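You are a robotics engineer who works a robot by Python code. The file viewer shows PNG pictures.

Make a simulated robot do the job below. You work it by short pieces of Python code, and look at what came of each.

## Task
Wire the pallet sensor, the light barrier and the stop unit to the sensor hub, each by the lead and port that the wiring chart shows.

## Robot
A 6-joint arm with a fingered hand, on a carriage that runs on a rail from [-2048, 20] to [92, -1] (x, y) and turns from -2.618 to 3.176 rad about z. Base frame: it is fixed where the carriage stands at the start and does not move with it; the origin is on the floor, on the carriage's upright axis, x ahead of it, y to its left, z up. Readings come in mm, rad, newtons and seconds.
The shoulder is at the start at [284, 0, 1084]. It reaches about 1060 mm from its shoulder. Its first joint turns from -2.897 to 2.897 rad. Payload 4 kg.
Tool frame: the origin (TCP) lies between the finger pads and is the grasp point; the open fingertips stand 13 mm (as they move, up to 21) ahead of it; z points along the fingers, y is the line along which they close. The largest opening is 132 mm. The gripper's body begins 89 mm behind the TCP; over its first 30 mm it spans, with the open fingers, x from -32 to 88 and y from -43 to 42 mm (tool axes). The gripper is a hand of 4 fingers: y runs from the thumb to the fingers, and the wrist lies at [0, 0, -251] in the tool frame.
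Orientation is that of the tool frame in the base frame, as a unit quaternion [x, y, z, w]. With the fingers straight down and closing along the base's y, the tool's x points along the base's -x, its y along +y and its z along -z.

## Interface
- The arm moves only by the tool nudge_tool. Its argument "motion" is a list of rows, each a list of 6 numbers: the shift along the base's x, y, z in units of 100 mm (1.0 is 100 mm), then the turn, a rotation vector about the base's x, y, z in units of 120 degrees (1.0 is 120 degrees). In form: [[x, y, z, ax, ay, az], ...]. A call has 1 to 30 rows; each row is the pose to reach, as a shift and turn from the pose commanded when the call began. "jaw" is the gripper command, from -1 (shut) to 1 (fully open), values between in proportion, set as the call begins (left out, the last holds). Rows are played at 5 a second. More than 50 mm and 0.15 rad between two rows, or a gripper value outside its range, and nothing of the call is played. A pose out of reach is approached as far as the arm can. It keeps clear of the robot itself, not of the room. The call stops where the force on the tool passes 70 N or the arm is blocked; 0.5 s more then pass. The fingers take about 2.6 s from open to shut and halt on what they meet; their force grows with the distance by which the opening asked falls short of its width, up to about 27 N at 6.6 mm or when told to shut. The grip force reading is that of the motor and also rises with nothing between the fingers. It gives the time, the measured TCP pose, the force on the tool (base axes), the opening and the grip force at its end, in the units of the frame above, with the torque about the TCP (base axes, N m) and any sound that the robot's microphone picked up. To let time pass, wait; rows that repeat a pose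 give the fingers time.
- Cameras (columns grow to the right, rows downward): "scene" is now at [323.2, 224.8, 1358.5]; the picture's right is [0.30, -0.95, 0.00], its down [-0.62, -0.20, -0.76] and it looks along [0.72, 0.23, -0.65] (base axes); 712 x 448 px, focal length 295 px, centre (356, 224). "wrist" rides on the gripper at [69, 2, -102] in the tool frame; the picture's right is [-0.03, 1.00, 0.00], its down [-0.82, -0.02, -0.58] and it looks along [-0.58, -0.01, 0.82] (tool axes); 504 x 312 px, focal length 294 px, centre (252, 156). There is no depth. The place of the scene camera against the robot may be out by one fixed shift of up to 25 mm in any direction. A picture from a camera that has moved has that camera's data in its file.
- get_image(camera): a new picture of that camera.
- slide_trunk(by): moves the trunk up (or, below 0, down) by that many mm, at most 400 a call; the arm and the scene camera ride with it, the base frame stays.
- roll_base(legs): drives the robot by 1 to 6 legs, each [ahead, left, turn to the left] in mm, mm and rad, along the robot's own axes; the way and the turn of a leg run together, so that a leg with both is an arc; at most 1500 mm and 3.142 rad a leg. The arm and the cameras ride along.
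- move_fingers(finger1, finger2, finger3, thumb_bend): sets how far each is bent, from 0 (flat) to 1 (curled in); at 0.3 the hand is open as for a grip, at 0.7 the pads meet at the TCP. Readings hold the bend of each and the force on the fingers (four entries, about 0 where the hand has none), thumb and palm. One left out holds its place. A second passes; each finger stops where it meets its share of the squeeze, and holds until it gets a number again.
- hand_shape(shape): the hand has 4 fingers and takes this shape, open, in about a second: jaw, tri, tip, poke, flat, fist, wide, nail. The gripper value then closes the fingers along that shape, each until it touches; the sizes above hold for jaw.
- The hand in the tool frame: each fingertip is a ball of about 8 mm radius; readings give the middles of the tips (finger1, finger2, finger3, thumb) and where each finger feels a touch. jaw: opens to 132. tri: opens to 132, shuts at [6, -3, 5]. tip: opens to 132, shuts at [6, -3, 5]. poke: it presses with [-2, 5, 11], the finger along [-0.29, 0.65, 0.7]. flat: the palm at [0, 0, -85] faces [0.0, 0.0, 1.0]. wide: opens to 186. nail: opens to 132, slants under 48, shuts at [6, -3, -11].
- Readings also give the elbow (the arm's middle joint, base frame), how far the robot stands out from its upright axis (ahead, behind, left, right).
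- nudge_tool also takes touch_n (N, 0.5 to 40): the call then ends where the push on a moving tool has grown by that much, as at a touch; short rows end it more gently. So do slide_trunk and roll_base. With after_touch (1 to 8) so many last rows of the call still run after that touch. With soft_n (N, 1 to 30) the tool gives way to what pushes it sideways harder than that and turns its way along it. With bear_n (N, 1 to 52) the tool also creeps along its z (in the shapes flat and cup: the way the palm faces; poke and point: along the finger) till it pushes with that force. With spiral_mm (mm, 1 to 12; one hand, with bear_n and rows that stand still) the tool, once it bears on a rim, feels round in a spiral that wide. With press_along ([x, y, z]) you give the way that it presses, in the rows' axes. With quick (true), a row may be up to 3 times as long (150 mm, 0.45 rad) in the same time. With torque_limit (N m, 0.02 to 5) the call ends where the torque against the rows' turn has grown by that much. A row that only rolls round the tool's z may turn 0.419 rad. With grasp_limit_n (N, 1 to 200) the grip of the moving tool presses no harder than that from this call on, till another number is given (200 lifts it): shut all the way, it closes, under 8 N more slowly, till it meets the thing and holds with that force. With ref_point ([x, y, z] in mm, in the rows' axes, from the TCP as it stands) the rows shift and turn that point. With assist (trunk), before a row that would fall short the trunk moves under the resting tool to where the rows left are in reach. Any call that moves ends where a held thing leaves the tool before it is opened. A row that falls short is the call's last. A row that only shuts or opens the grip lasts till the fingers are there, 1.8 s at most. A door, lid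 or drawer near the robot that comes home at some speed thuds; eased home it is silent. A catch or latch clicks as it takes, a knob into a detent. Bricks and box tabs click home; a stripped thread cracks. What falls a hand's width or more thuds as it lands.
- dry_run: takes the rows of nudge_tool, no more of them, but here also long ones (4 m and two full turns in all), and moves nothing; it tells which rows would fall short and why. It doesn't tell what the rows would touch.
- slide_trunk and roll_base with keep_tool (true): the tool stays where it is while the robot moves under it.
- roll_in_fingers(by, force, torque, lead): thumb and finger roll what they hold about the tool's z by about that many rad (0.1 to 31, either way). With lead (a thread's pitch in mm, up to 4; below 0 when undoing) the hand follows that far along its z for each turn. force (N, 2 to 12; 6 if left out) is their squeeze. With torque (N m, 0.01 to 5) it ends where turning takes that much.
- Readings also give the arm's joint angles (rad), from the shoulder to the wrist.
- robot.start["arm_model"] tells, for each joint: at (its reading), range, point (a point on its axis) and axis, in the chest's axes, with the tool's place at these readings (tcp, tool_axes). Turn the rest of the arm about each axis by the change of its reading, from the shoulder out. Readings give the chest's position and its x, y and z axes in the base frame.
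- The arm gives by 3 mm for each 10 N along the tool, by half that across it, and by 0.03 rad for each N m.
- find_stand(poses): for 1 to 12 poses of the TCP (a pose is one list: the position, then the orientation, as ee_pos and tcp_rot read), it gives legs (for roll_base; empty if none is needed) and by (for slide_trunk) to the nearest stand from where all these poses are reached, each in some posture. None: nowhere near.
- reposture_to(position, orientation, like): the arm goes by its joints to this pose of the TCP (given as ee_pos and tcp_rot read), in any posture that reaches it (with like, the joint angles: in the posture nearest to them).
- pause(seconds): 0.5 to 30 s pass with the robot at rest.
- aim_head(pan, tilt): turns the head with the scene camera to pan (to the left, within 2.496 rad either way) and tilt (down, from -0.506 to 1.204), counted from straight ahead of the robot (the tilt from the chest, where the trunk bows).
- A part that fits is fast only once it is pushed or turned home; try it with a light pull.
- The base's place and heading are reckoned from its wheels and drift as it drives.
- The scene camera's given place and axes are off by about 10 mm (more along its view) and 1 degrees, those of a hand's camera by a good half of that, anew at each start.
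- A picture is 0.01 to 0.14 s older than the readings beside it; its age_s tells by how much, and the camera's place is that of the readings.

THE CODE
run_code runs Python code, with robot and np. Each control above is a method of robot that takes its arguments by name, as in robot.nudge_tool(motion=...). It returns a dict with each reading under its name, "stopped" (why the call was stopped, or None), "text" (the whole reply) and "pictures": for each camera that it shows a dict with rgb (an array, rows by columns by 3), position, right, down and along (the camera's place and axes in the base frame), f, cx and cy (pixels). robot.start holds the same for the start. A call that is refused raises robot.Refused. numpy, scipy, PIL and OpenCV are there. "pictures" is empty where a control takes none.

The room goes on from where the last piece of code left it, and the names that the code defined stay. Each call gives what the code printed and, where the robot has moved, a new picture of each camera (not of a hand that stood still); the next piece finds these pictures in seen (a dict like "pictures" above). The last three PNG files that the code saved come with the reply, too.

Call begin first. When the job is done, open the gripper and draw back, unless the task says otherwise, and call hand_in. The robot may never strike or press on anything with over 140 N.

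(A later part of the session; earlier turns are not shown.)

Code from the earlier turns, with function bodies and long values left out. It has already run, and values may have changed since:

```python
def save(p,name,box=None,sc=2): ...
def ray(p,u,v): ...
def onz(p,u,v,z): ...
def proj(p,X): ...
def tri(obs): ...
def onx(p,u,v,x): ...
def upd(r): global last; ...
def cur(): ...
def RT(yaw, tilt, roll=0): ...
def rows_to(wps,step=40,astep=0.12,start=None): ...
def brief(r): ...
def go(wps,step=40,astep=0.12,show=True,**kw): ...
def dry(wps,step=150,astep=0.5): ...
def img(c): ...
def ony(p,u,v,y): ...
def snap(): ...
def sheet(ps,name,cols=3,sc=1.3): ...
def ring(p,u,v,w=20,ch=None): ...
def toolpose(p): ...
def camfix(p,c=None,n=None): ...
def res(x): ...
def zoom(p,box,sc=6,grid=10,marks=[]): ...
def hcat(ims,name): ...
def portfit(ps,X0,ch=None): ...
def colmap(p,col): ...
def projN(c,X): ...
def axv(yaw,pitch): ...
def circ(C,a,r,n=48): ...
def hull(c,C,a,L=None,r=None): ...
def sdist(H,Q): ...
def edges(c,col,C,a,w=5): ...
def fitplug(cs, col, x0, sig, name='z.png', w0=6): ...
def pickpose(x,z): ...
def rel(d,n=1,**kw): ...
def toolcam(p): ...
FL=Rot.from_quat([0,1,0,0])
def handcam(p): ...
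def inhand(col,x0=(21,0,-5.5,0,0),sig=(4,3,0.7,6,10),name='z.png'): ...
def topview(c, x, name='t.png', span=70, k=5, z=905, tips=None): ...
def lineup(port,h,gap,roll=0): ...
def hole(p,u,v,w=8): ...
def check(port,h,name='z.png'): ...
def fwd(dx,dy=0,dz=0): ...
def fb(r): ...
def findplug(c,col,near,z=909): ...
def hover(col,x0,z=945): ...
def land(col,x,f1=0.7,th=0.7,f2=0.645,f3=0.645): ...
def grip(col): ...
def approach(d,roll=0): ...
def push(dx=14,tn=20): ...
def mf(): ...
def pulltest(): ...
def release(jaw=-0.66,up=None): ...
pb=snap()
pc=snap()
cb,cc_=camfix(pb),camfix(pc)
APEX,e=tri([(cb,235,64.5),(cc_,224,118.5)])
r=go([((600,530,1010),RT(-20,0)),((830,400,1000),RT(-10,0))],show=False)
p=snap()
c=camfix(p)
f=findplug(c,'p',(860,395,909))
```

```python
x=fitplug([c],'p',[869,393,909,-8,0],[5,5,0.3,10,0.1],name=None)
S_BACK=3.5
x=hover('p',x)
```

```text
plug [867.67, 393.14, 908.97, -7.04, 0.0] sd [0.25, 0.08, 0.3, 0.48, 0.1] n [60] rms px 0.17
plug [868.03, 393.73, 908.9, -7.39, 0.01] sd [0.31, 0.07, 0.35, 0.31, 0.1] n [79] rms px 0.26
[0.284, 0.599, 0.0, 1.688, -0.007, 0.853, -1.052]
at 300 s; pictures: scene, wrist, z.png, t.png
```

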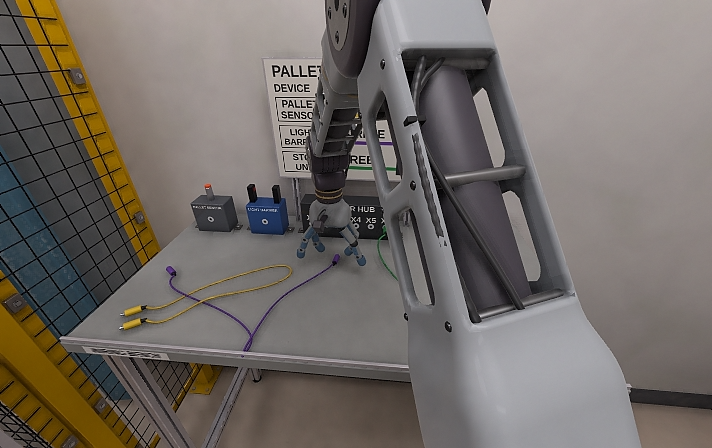

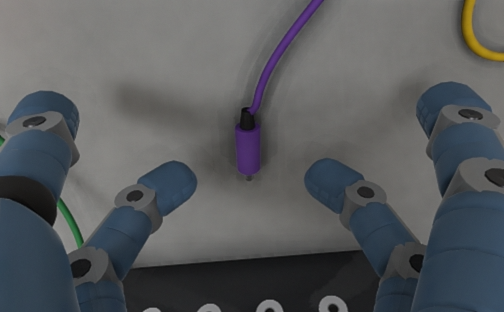

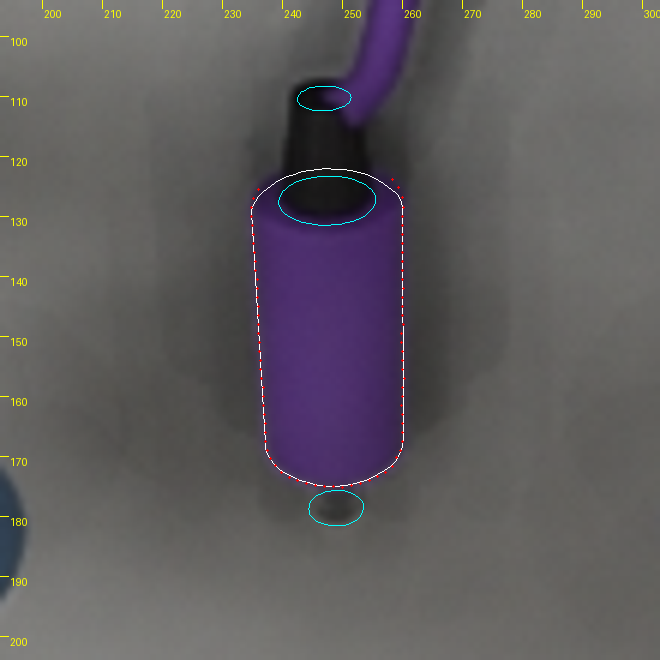

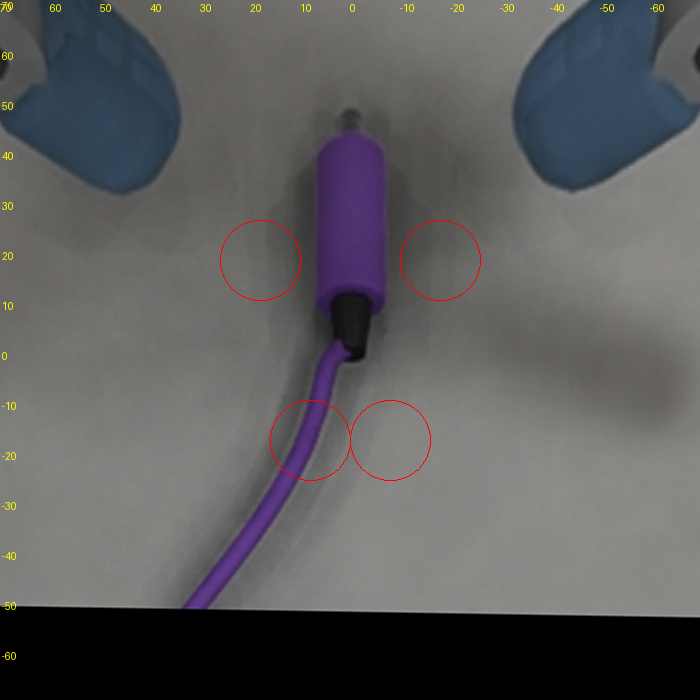

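```python
r,h=land('p',x,f1=0.61,th=0.70)
if r['ee_pos'][2]<916.5 and abs(h[1])<2: H=grip('p')
```

```text
[[18.2, 24.1, 5.4], [-18.3, 18.0, 5.1], [-18.2, -18.0, 6.3], [17.7, -7.6, 4.7]]
{'stopped': "stopped in row 13: the force on the tool changed by as much as was asked; the commanded pose now lies on the row's line, as far along as the tool got", 'ee_pos': [847.1, 397.4, 913.7], 'ft_force': [-0.8, 0.2, 0.6], 'grasp_force': 0.0, 'finger forces': [0.0, 0.2, 0.0, 0.0, 0.0, 0.0]}
   > stopped in row 13 the force on the tool changed by as much as was asked; the commanded pose now lies on the row's line, as far along as the tool got
plug [18.64, -0.14, -3.84, -0.07, 0.01] sd [0.37, 0.04, 0.37, 0.24, 0.1] n [92] rms px 0.17
{'stopped': None, 'ee_pos': [846.4, 397.0, 913.9], 'ft_force': [-0.8, -0.2, 3.1], 'mean force': [-0.54, -0.29, 4.32], 'grasp_force': 1.8, 'finger forces': [1.3, 0.0, 0.1, 0.0, 2.3, 0.0]}
[[18.0, 22.2, 14.6], None, None, [19.5, -8.9, 13.5]]
{'stopped': None, 'ee_pos': [846.3, 397.2, 913.7], 'ft_force': [-0.6, -0.5, 4.3], 'mean force': [0.0, -0.08, 4.98], 'grasp_force': 26.7, 'finger forces': [0.0, 25.1, 24.7, 0.0, 0.0, 0.0]}
[[18.2, 10.5, 5.2], [-17.6, 12.1, 3.7], [-18.4, -9.4, 3.0], [18.3, 2.5, 3.5]] [None, [-18.8, 7.6, 5.4], [-18.4, -5.8, 4.7], None]
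plug [20.34, 1.35, -5.0, -2.4, -0.0] sd [0.15, 0.07, 0.1, 0.38, 0.1] n [46] rms px 0.65
{'stopped': None, 'ee_pos': [847.4, 397.0, 918.9], 'ft_force': [0.0, 0.2, -0.5], 'grasp_force': 27.2, 'finger forces': [0.0, 22.1, 22.2, 0.0, 0.1, 0.0]}
plug [19.43, 1.49, -5.04, -2.63, -0.01] sd [0.15, 0.09, 0.11, 0.47, 0.1] n [45] rms px 0.8
at 313 s; pictures: scene, wrist, a.png, z.png
```

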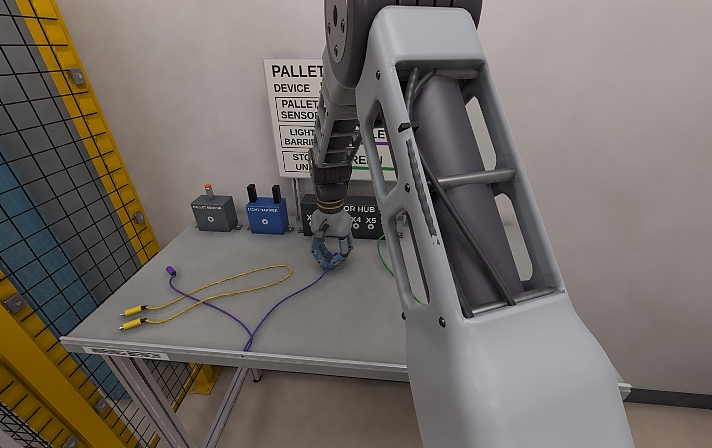

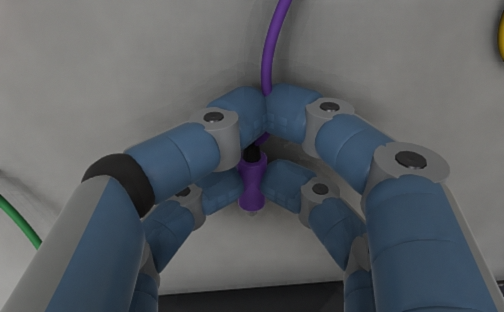

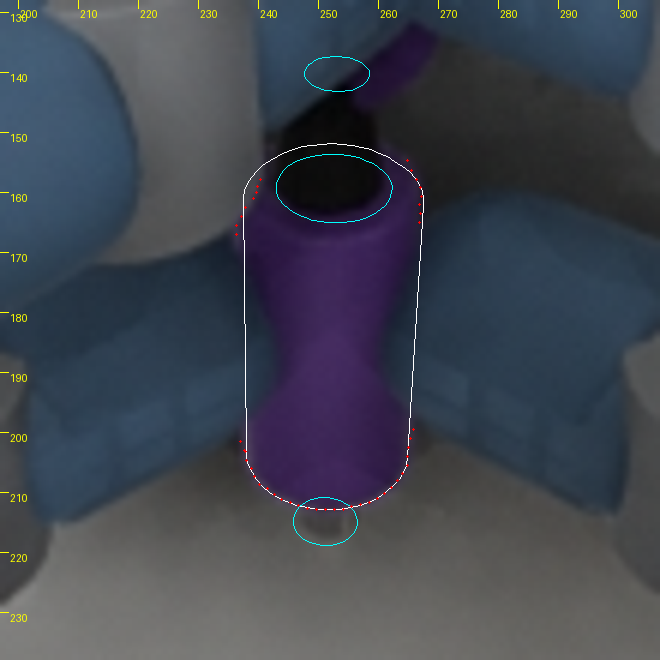

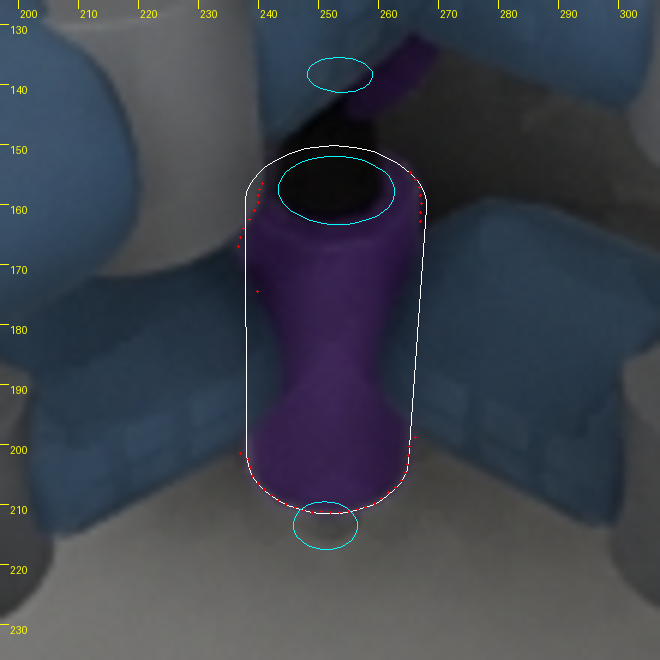

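```python
upd(robot.aim_head(pan=-0.35,tilt=0.7))
r=go([((820,410,960),None),((750,450,1070),None),((660,495,1140),RT(0,0)),((585,522,1165),RT(0,0))],step=18,astep=0.08,show=False); fb(r)
print(r['joint angles'],r['elbow'])
```

```text
{'stopped': None, 'ee_pos': [583.5, 521.2, 1165.8], 'ft_force': [0.1, 0.9, -0.1], 'grasp_force': 5.8, 'finger forces': [0.0, 4.1, 3.8, 0.0, 0.1, 0.1]}
[-0.218, 0.08, 0.0, 1.826, -0.002, 1.237, -0.672] [353.4, 235.2, 1503.3]
at 320 s; pictures: scene, wrist
```

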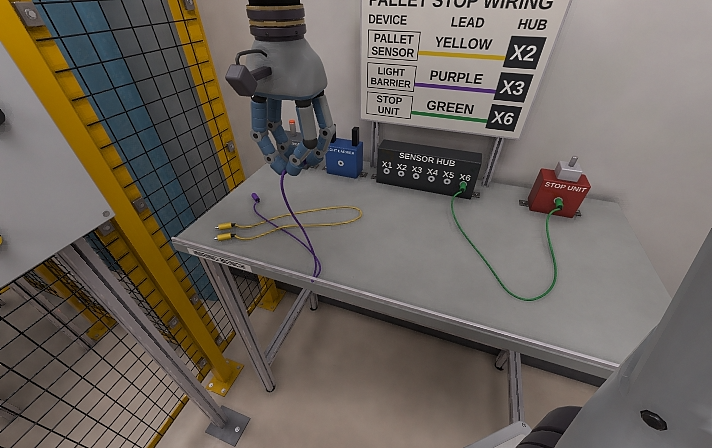

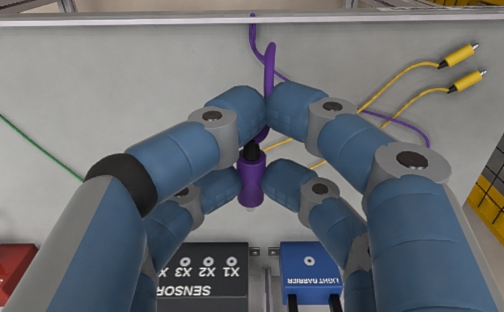

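```python
r=go([((650,480,1080),None),((730,440,980),None),((770,425,930),RT(-15,0))],step=14,astep=0.08,show=False); fb(r)
r=rel([0,0,-20],14,touch_n=2); fb(r); print(r['fingertips'],r.get('touch'))
p=snap(); hcat([zoom(p,(190,90,320,240),sc=6)],'z.png')
```

```text
{'stopped': None, 'ee_pos': [772.0, 425.0, 930.1], 'ft_force': [-0.2, 0.5, -0.6], 'grasp_force': 5.3, 'finger forces': [0.0, 3.8, 3.4, 0.0, 0.0, 0.0]}
{'stopped': "stopped in row 11: the force on the tool changed by as much as was asked; the commanded pose now lies on the row's line, as far along as the tool got", 'ee_pos': [770.1, 424.7, 917.0], 'ft_force': [-0.8, -0.4, 1.0], 'grasp_force': 4.8, 'finger forces': [0.0, 4.4, 3.9, 0.0, 0.0, 0.0]}
   > stopped in row 11 the force on the tool changed by as much as was asked; the commanded pose now lies on the row's line, as far along as the tool got
[[17.6, 12.9, 5.9], [-17.1, 12.3, 4.2], [-17.7, -10.9, 4.8], [17.9, -0.2, 5.2]] [None, [-18.0, 6.8, 7.9], [-19.2, -5.9, 7.0], None]
at 331 s; pictures: scene, wrist, z.png
```

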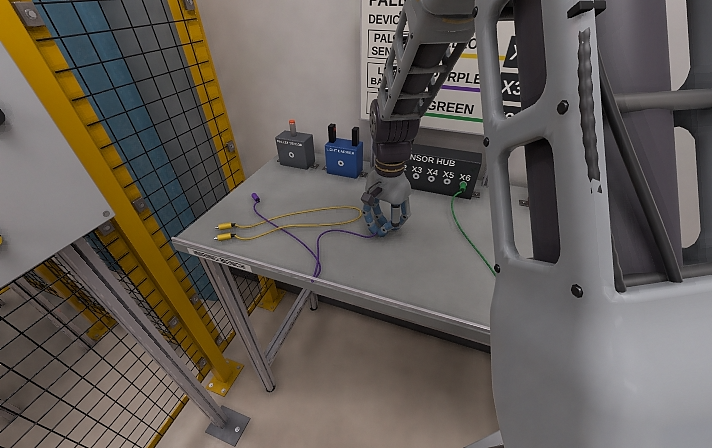

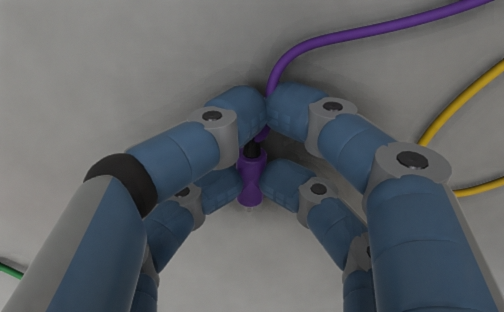

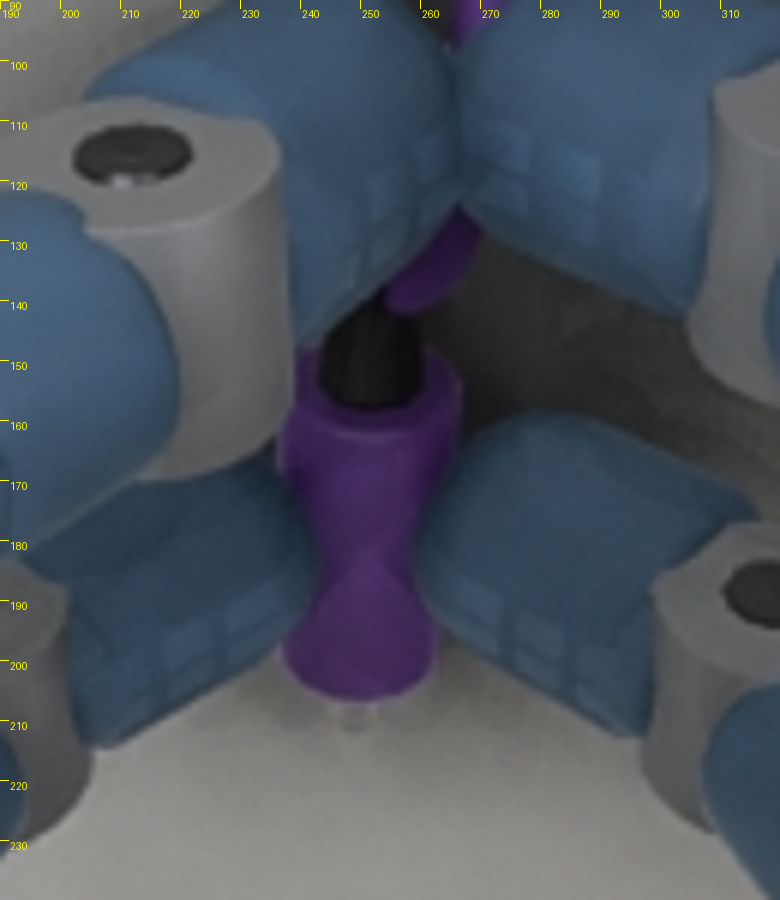

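```python
r=rel([0,0,0],4,jaw=-0.55); fb(r)
r=rel([0,0,45],3); 
upd(robot.move_fingers(finger1=0.3,thumb_bend=0.3,finger2=0.55,finger3=0.55))
p=snap(); c=camfix(p); f=findplug(c,'p',(790,420,909)); print(f)
f0=min(f,key=lambda t:np.linalg.norm(t[0]-[790,420,909]))
x=fitplug([c],'p',list(f0[0])+[f0[1]-180 if f0[1]>90 else f0[1],0],[5,5,0.3,10,0.1],name=None)
x=hover('p',x)
upd(robot.hand_shape(shape='nail'))
r=rel([0,0,0],10,jaw=-0.6); print(r['fingertips'],r['finger_gap'])
```

```text
{'stopped': None, 'ee_pos': [770.1, 424.7, 916.8], 'ft_force': [-1.7, -0.2, 0.4], 'mean force': [-0.15, -0.05, 0.35], 'grasp_force': 0.1, 'finger forces': [0.0, 0.1, 0.0, 0.0, 0.0, 0.0]}
[(array([735.6, 480.2, 909. ]), np.float64(70.99633221085715), 92), (array([792. , 418.1, 909. ]), np.float64(167.00109152734876), 904)]
plug [790.15, 418.59, 909.1, -12.67, 0.01] sd [0.24, 0.08, 0.31, 0.35, 0.1] n [73] rms px 0.21
plug [790.25, 419.2, 908.79, -12.63, 0.01] sd [0.26, 0.08, 0.29, 0.32, 0.1] n [78] rms px 0.21
[0.183, 0.49, 0.0, 1.887, 0.002, 0.766, -0.859]
[[18.3, 21.5, -11.0], [-18.1, 21.3, -10.7], [-18.1, -23.2, -10.4], [18.1, -20.8, -10.9]] 26.5
at 342 s; pictures: scene, wrist, z.png, t.png
```

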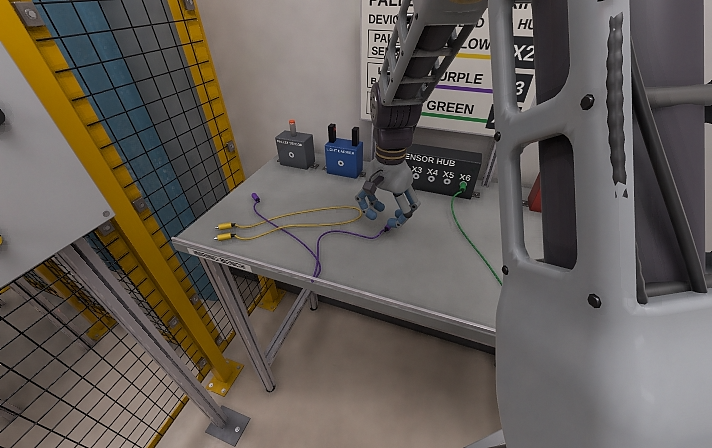

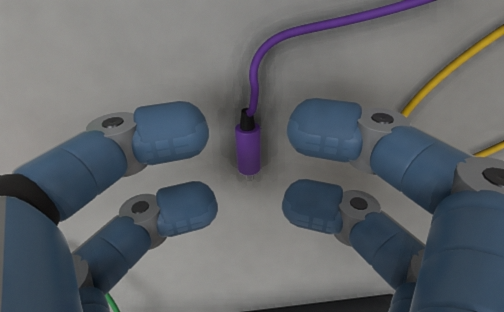

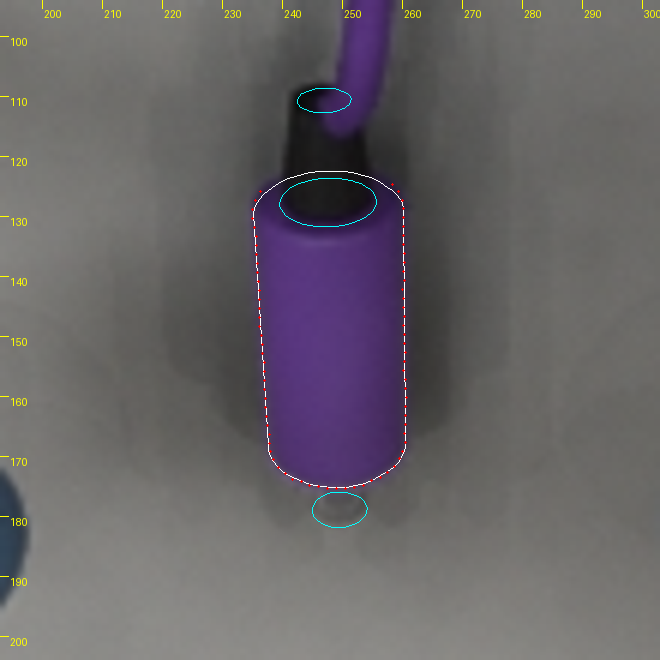

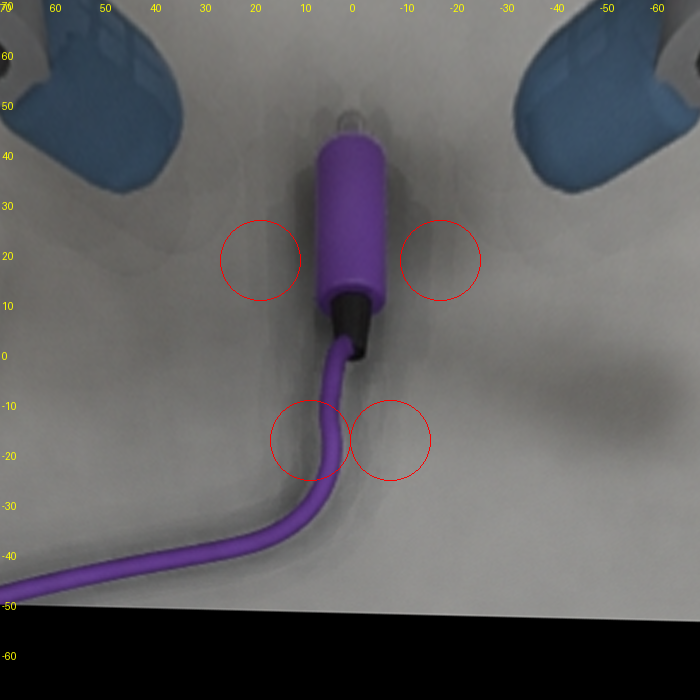

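```python
r=go([pickpose(x,915)],step=12,show=False)
r=rel([0,0,-22],14,touch_n=2.5); fb(r); print(r.get('touch'))
r=rel([0,0,0],5,bear_n=4); fb(r); print(r['fingertips'],r.get('touch'))
h,p=inhand('p',x0=(21,0,9,0,0),sig=(4,3,3,6,0.1),name='a.png')
r=rel([0,0,0],10,bear_n=4,jaw=-1); fb(r); print(r['fingertips'],r.get('touch'))
p=snap(); hcat([zoom(p,(190,90,320,260),sc=6)],'z.png')
```

```text
{'stopped': "stopped in row 14: the force on the tool changed by as much as was asked; the commanded pose now lies on the row's line, as far along as the tool got", 'ee_pos': [768.8, 422.7, 897.8], 'ft_force': [0.9, -0.4, -0.2], 'grasp_force': 0.0, 'finger forces': [0.5, 0.1, 0.0, 0.1, 0.1, 0.0]}
   > stopped in row 14 the force on the tool changed by as much as was asked; the commanded pose now lies on the row's line, as far along as the tool got
[[16.5, 17.7, -2.8], None, None, None]
{'stopped': None, 'ee_pos': [768.9, 422.8, 897.8], 'ft_force': [-0.8, 0.1, 4.1], 'mean force': [-0.43, -0.22, 3.5], 'grasp_force': 0.1, 'finger forces': [1.2, 1.2, 1.7, 0.1, 0.0, 0.0]}
[[18.3, 21.5, -11.0], [-18.1, 21.3, -10.7], [-17.5, -21.5, -11.1], [18.1, -20.8, -10.9]] [[18.3, 17.0, -2.8], [-19.3, 17.2, -2.6], [-19.3, -17.3, -2.4], None]
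plug [19.93, 0.68, 12.84, 0.09, 0.02] sd [0.34, 0.03, 0.28, 0.2, 0.1] n [99] rms px 0.18
{'stopped': None, 'ee_pos': [769.3, 422.5, 895.4], 'ft_force': [-1.0, -0.5, 5.5], 'mean force': [-0.09, 0.06, 3.25], 'grasp_force': 26.7, 'finger forces': [0.7, 22.9, 25.1, 0.0, 0.1, 0.1]}
[[18.0, 6.1, -12.9], [-18.4, 11.4, -12.2], [-17.2, -11.3, -13.5], [18.0, -7.7, -13.5]] [[17.2, 6.7, -4.9], [-19.0, 7.3, -11.4], [-17.8, -7.8, -11.5], None]
at 351 s; pictures: scene, wrist, a.png, z.png
```

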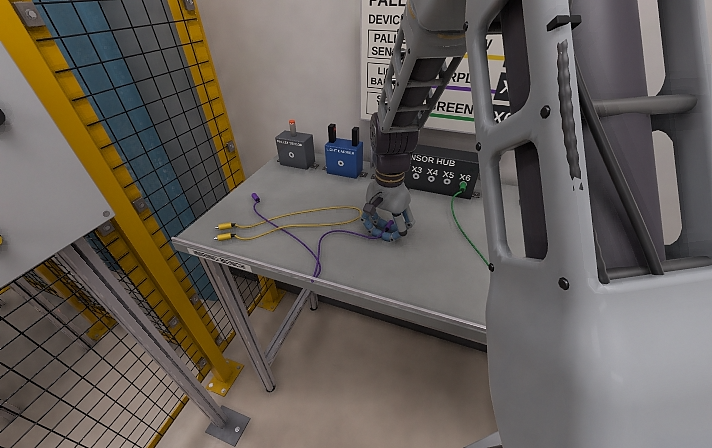

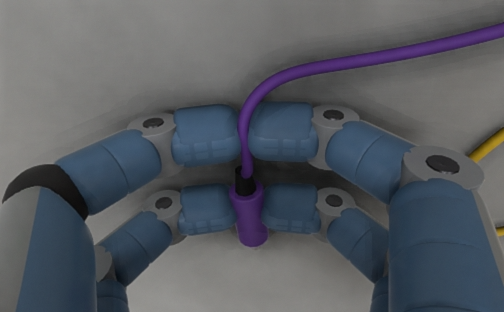

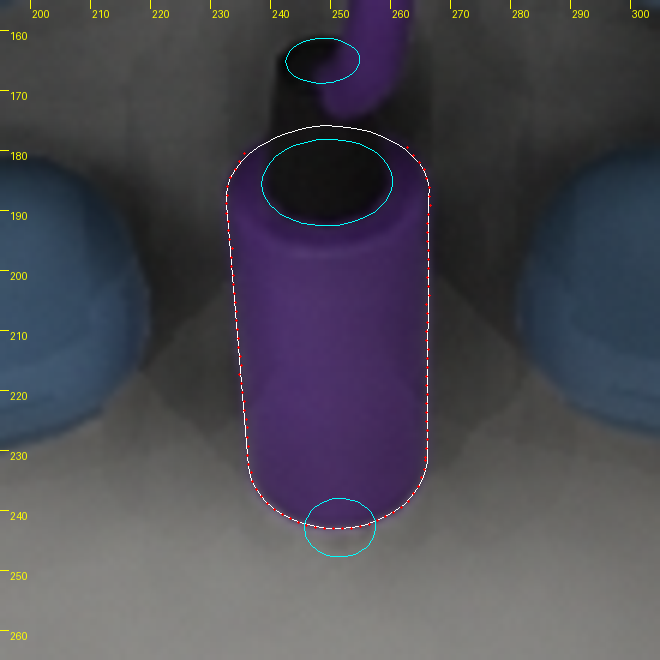

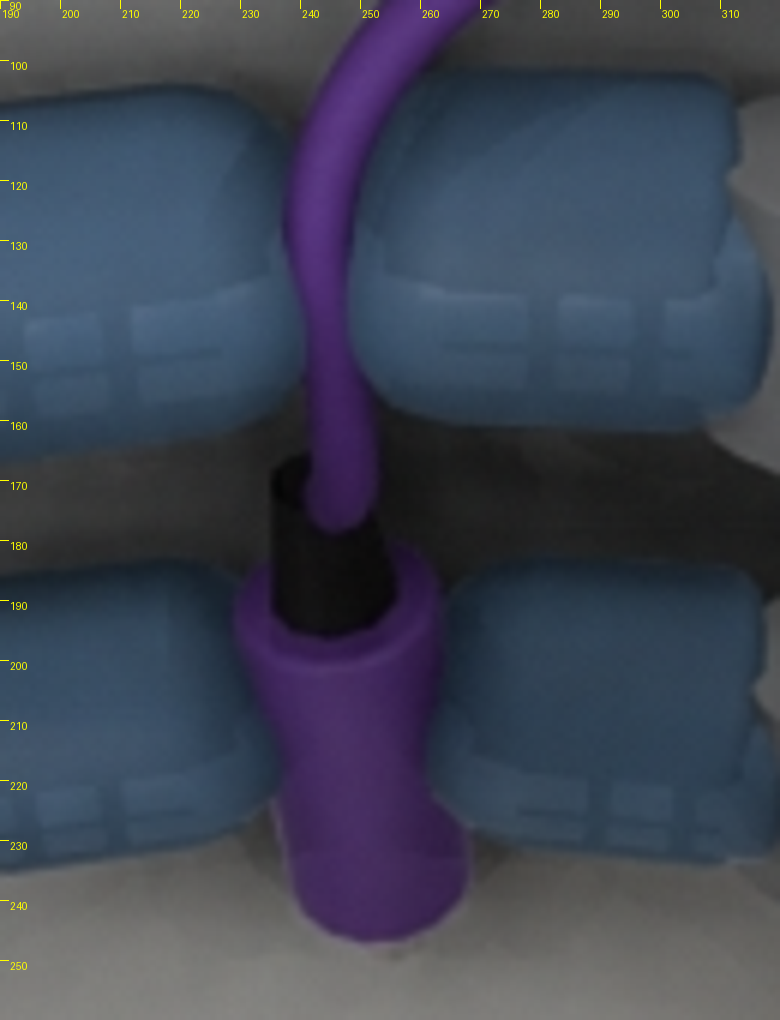

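```python
r=rel([0,0,12],6); fb(r); print(r['fingertips'],r.get('touch'))
h,p=inhand('p',x0=(20,0,13,6,0),sig=(4,3,1,6,0.1),name='a.png')
r=go([((740,445,990),None)],step=12,show=False); fb(r); print(r['fingertips'],r.get('touch'))
h,p=inhand('p',x0=(20,0,13,6,0),sig=(4,3,1,6,0.1),name='z.png')
```

```text
{'stopped': None, 'ee_pos': [770.2, 422.7, 905.5], 'ft_force': [1.5, -0.6, 0.0], 'grasp_force': 27.2, 'finger forces': [0.0, 22.1, 22.6, 0.0, 0.1, 0.1]}
[[18.0, 6.1, -12.9], [-18.4, 11.4, -12.2], [-17.8, -11.8, -11.9], [18.0, -7.7, -13.5]] [None, [-19.3, 7.2, -11.5], [-18.3, -6.7, -12.0], None]
plug [19.08, 0.58, 15.35, 4.75, 0.01] sd [0.53, 0.07, 0.42, 0.4, 0.1] n [48] rms px 0.21
{'stopped': None, 'ee_pos': [739.3, 446.7, 990.0], 'ft_force': [-0.1, -0.2, -0.4], 'grasp_force': 26.9, 'finger forces': [0.0, 21.9, 22.3, 0.0, 0.0, 0.1]}
[[18.0, 6.1, -12.9], [-18.4, 11.4, -12.2], [-17.8, -11.8, -11.9], [18.0, -7.7, -13.5]] [None, [-19.1, 6.7, -12.5], [-17.8, -6.6, -12.2], None]
plug [20.88, 0.47, 13.82, 4.99, 0.01] sd [0.5, 0.06, 0.4, 0.35, 0.1] n [51] rms px 0.29
at 355 s; pictures: scene, wrist, a.png, z.png
```

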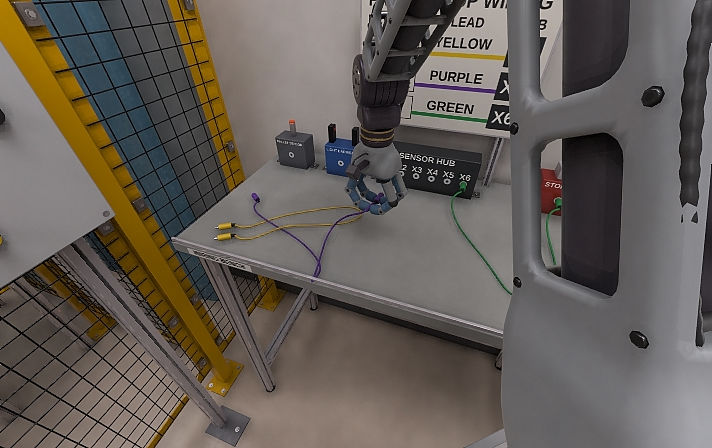

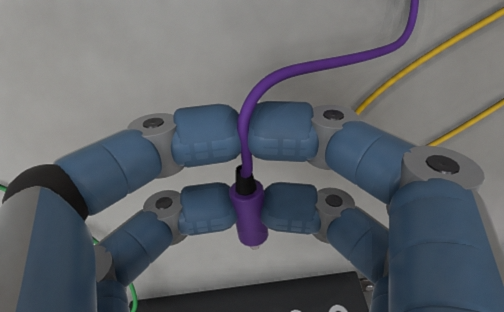

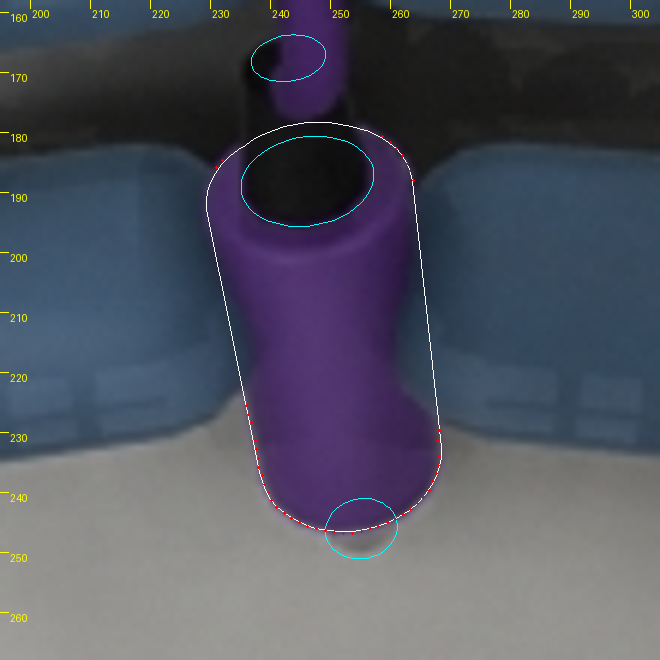

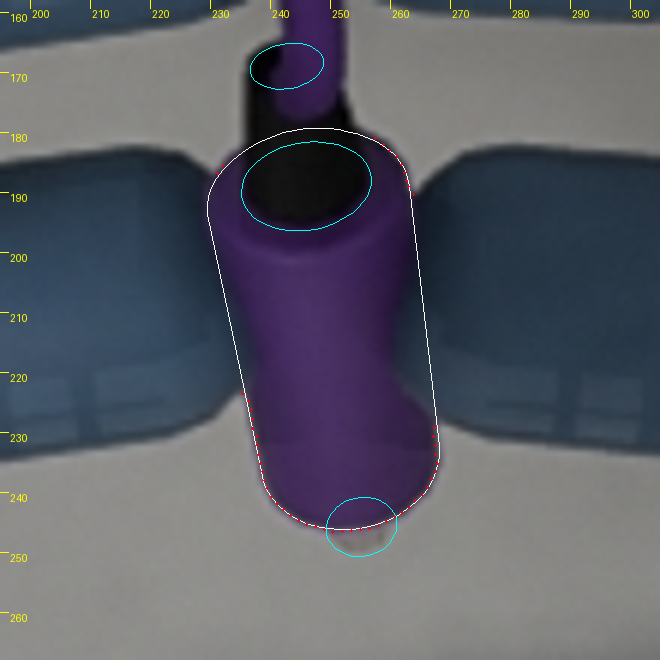

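```python
r=go([((680,490,1060),RT(-5,0)),((590,520,1110),RT(0,0))],step=14,astep=0.08,show=False); fb(r)
r=rel([-10,0,70],20,touch_n=2.5); fb(r); print(mf())
s_=img('scene'); zoom(s_,(230,140,390,320),sc=6,grid=20).save('a.png')
```

```text
{'stopped': None, 'ee_pos': [591.0, 519.9, 1109.3], 'ft_force': [-0.6, -0.1, 0.3], 'grasp_force': 27.1, 'finger forces': [0.0, 22.0, 22.5, 0.1, 0.0, 0.1]}
{'stopped': "stopped in row 17: the force on the tool changed by as much as was asked; the commanded pose now lies on the row's line, as far along as the tool got", 'ee_pos': [582.4, 518.6, 1160.9], 'ft_force': [0.1, 0.9, -0.2], 'grasp_force': 26.8, 'finger forces': [0.0, 22.2, 22.4, 0.0, 0.1, 0.0]}
   > stopped in row 17 the force on the tool changed by as much as was asked; the commanded pose now lies on the row's line, as far along as the tool got
[ 0.   0.1 -0.5]
at 366 s; pictures: scene, wrist, a.png
```

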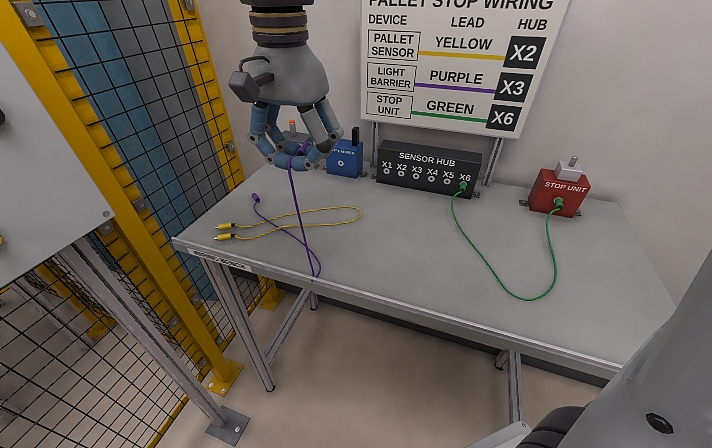

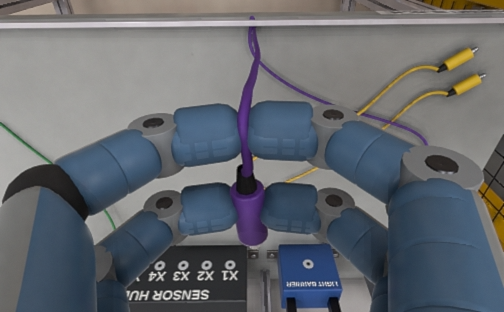

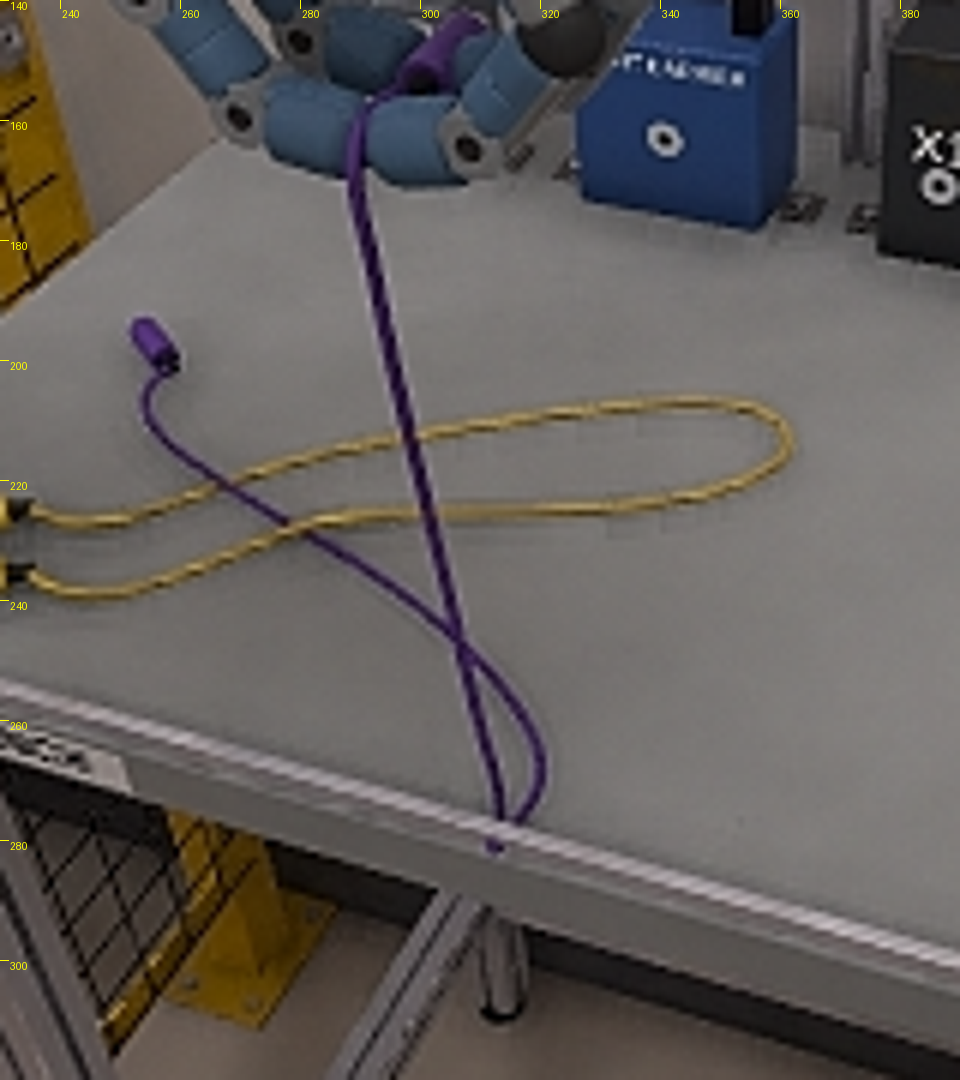

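```python
ims=[]
for i in range(5):
    r=rel([0,0,2],2); f=mf(); print(r['ee_pos'],f,r['finger forces'],r.get('heard'),r['stopped'])
    w=img('wrist'); ims.append(zoom(w,(225,0,285,260),sc=4,grid=20))
    if np.linalg.norm(f)>5 or r['stopped'] or r['finger forces'][1]<15: break
hcat(ims,'a.png')
```

```text
[583.0, 518.5, 1163.1] [ 0.1 -0.  -1.5] [0.0, 22.5, 22.5, 0.0, 0.0, 0.0] None None
[581.9, 520.0, 1164.3] [ 0.2  0.2 -3.5] [0.0, 22.5, 22.5, 0.0, 0.0, 0.0] None None
[582.9, 519.7, 1166.3] [ 0.6  0.1 -5.2] [0.0, 22.6, 22.5, 0.1, 0.1, 0.1] None None
at 374 s; pictures: scene, wrist, a.png
```

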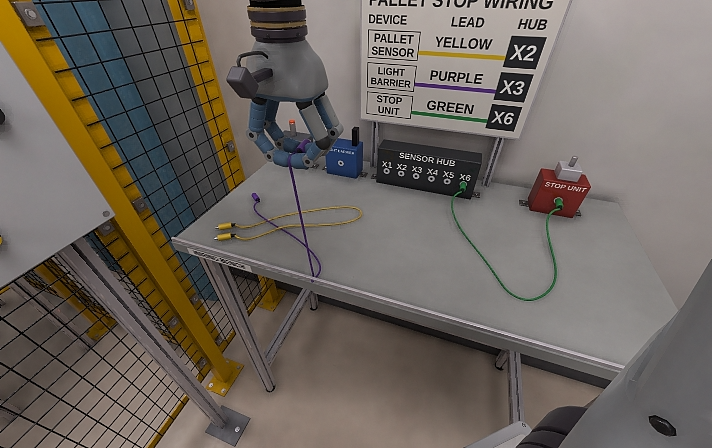

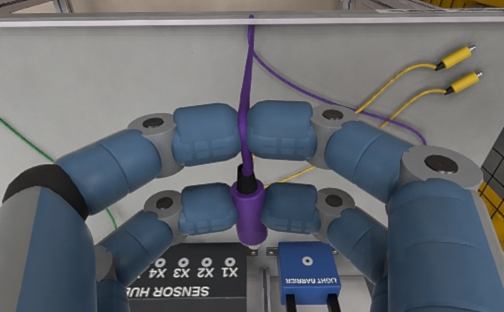

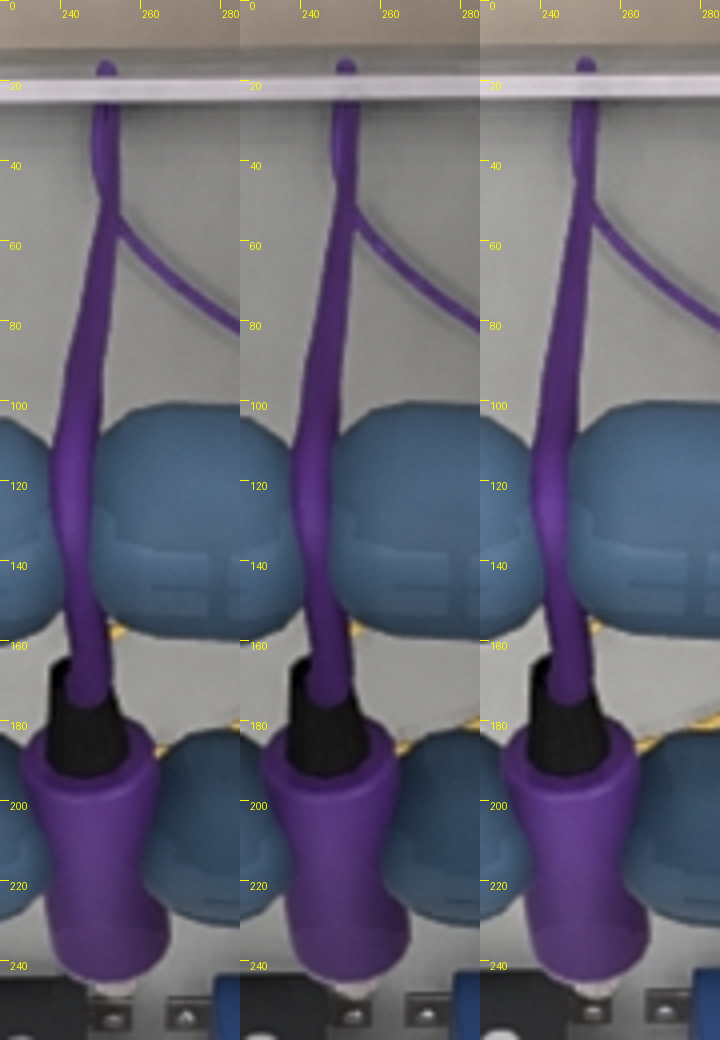

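```python
ims=[]
for i in range(7):
    r=rel([-4,0,1.2],2); f=mf(); print(r['ee_pos'],f,r['finger forces'],r.get('heard'),r['stopped'])
    w=img('wrist'); ims.append(zoom(w,(225,0,285,260),sc=4,grid=20))
    if np.linalg.norm(f)>9.5 or np.linalg.norm(f)<1.5 or r['stopped'] or r['finger forces'][1]<15: break
hcat(ims,'a.png')
```

```text
[577.8, 520.0, 1166.0] [ 1.1  0.4 -6.9] [0.0, 22.7, 22.6, 0.0, 0.0, 0.1] None None
[574.3, 519.4, 1167.3] [ 1.2  0.1 -8.5] [0.0, 22.7, 22.7, 0.1, 0.1, 0.1] None None
[570.6, 517.8, 1168.3] [ 1.4  0.5 -9.4] [0.0, 22.8, 22.6, 0.0, 0.0, 0.0] None None
[567.2, 518.5, 1169.3] [  2.    0.1 -11.3] [0.0, 22.9, 22.5, 0.1, 0.1, 0.0] None None
at 383 s; pictures: scene, wrist, a.png
```

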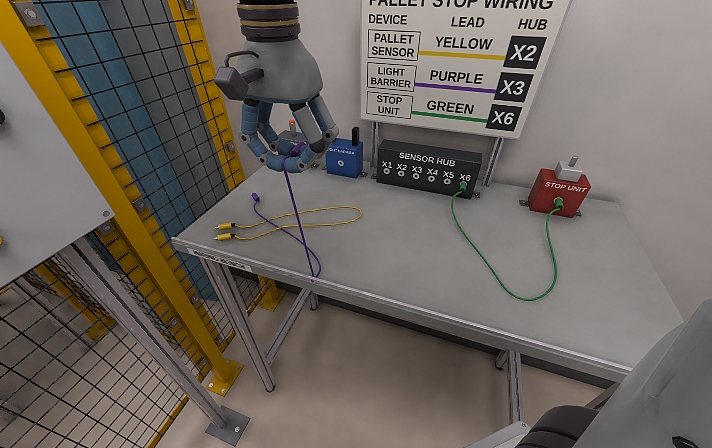

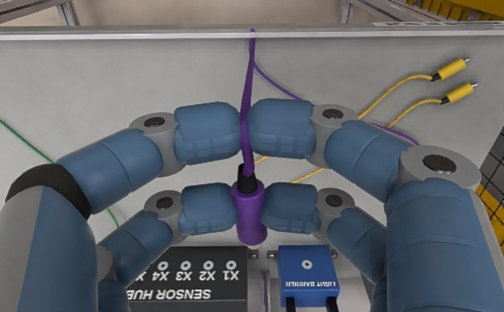

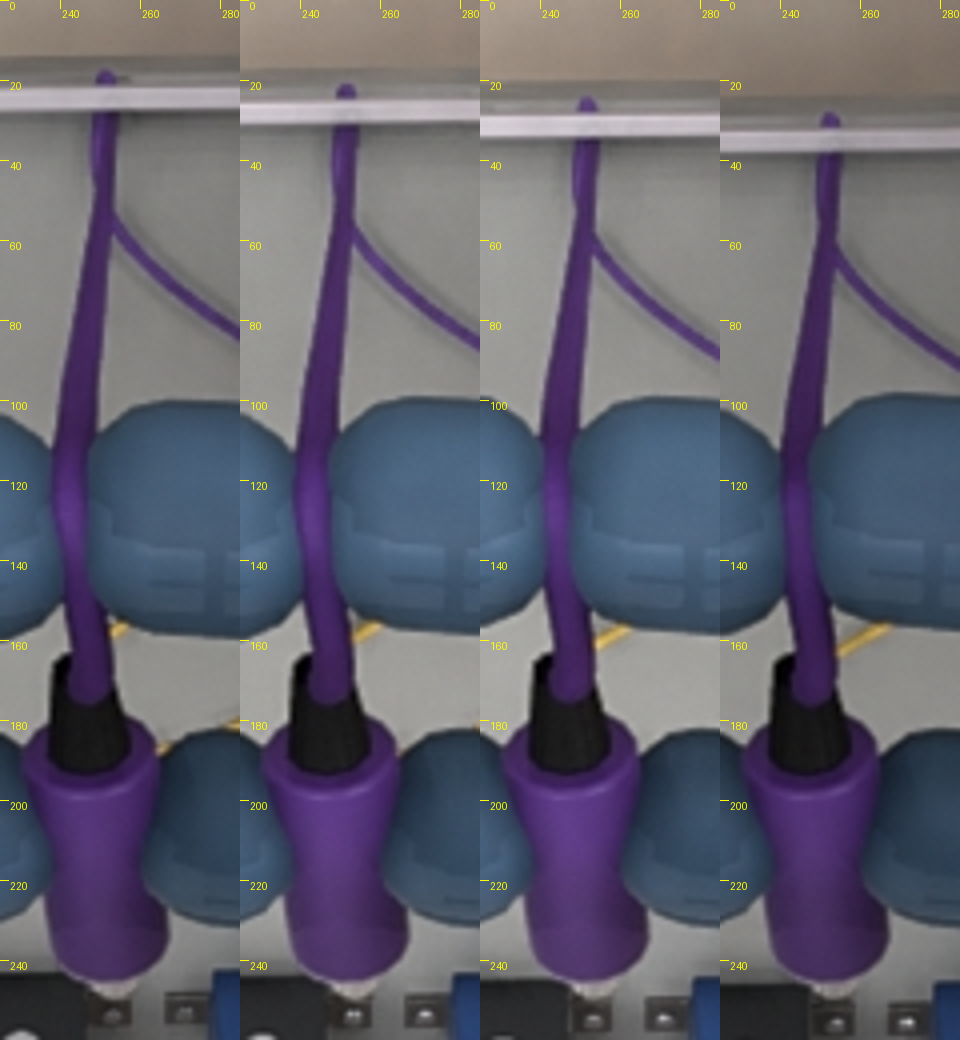

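```python
r=rel([20,0,-25],5); fb(r)
def knob(c):
    return onx(c,*proj(c,APEX),APEX[0])
A0=np.array([585,522.5,905.])
def holdpose(dirv,L,yaw):
    dirv=np.array(dirv,float); dirv/=np.linalg.norm(dirv); R=RT(yaw,0)
    return A0+dirv*L-(R*FL.inv()).apply([-27,0,12]),R
print(np.linalg.norm(np.array([582.4-27,518.6,1161+12])-A0))
dv=np.array([0,-1,0.8]); dv/=np.linalg.norm(dv)
r=go([holdpose([0,-0.4,1],245,-35),holdpose(dv,250,-80)],step=14,astep=0.07,show=False); fb(r)
r=rel(dv*45,20,touch_n=4); fb(r); print(mf())
s_=img('scene'); zoom(s_,(250,200,430,320),sc=6,grid=20,marks=[(312,281)]).save('a.png')
```

```text
{'stopped': None, 'ee_pos': [586.5, 518.3, 1147.3], 'ft_force': [-0.3, 0.1, -0.1], 'grasp_force': 27.0, 'finger forces': [0.1, 23.3, 22.9, 0.0, 0.0, 0.0]}
269.65787583528873
{'stopped': None, 'ee_pos': [588.7, 301.3, 1048.3], 'ft_force': [-0.2, 0.9, 0.0], 'grasp_force': 26.9, 'finger forces': [0.0, 23.9, 23.5, 0.0, 0.0, 0.0]}
{'stopped': "stopped in row 12: the force on the tool changed by as much as was asked; the commanded pose now lies on the row's line, as far along as the tool got", 'ee_pos': [589.2, 283.4, 1061.4], 'ft_force': [-1.1, 0.8, -1.0], 'grasp_force': 27.2, 'finger forces': [0.0, 23.8, 23.5, 0.1, 0.0, 0.0]}
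   > stopped in row 12 the force on the tool changed by as much as was asked; the commanded pose now lies on the row's line, as far along as the tool got
[ 0.4  0.8 -0.8]
at 393 s; pictures: scene, wrist, a.png
```

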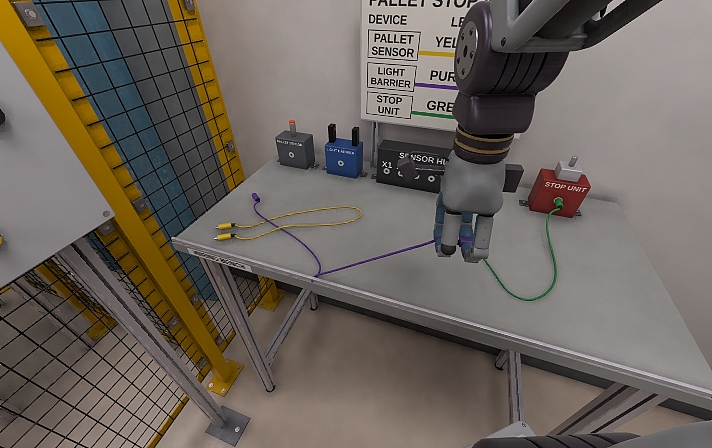

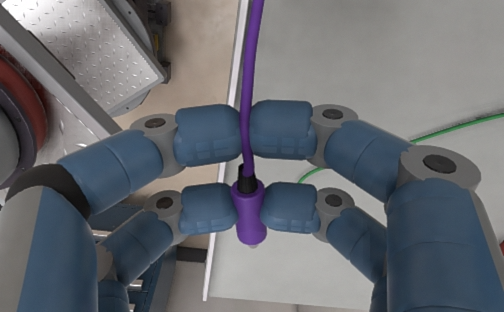

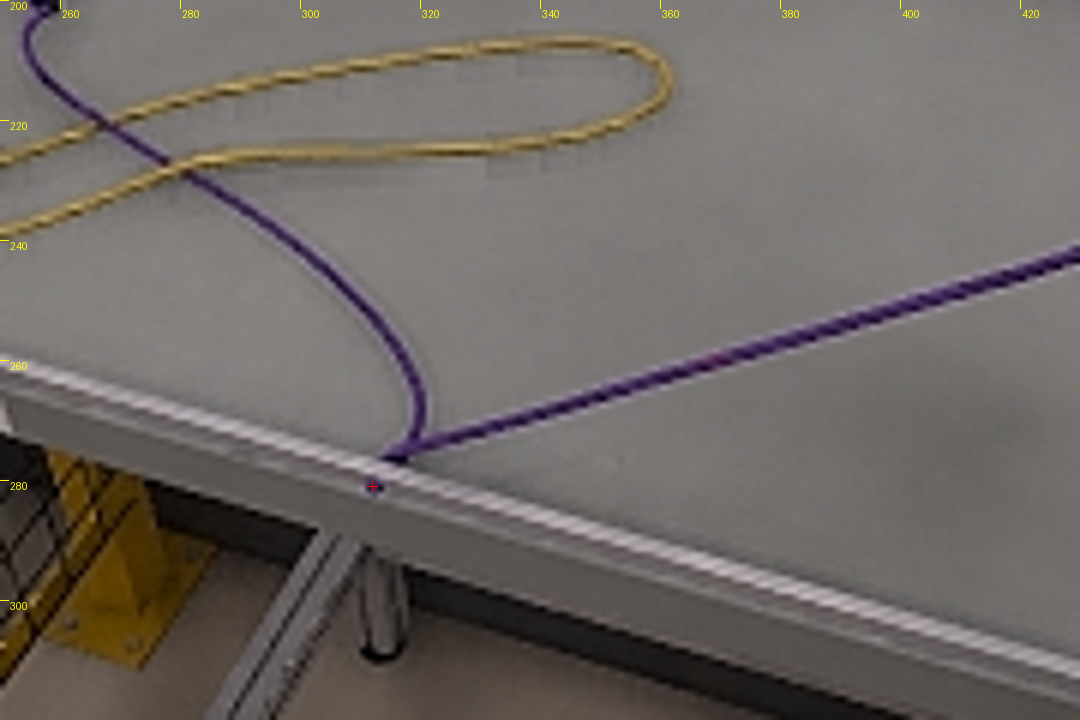

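```python
ims=[]
for i in range(7):
    r=rel(dv*3,2); f=mf(); print(r['ee_pos'],f,r['finger forces'],r.get('heard'),r['stopped'])
    ims.append(zoom(img('scene'),(295,255,345,295),sc=6,grid=20,marks=[(312,285)]))
    if np.linalg.norm(f)>8.5 or r['stopped'] or r['finger forces'][1]<15: break
hcat(ims,'a.png')
```

```text
[590.4, 283.1, 1062.8] [-0.3  4.5 -4.3] [0.1, 23.9, 23.4, 0.0, 0.0, 0.0] None None
[589.0, 281.8, 1064.2] [-0.2  7.7 -6.7] [0.1, 23.8, 23.6, 0.1, 0.0, 0.1] None None
at 396 s; pictures: scene, wrist, a.png
```

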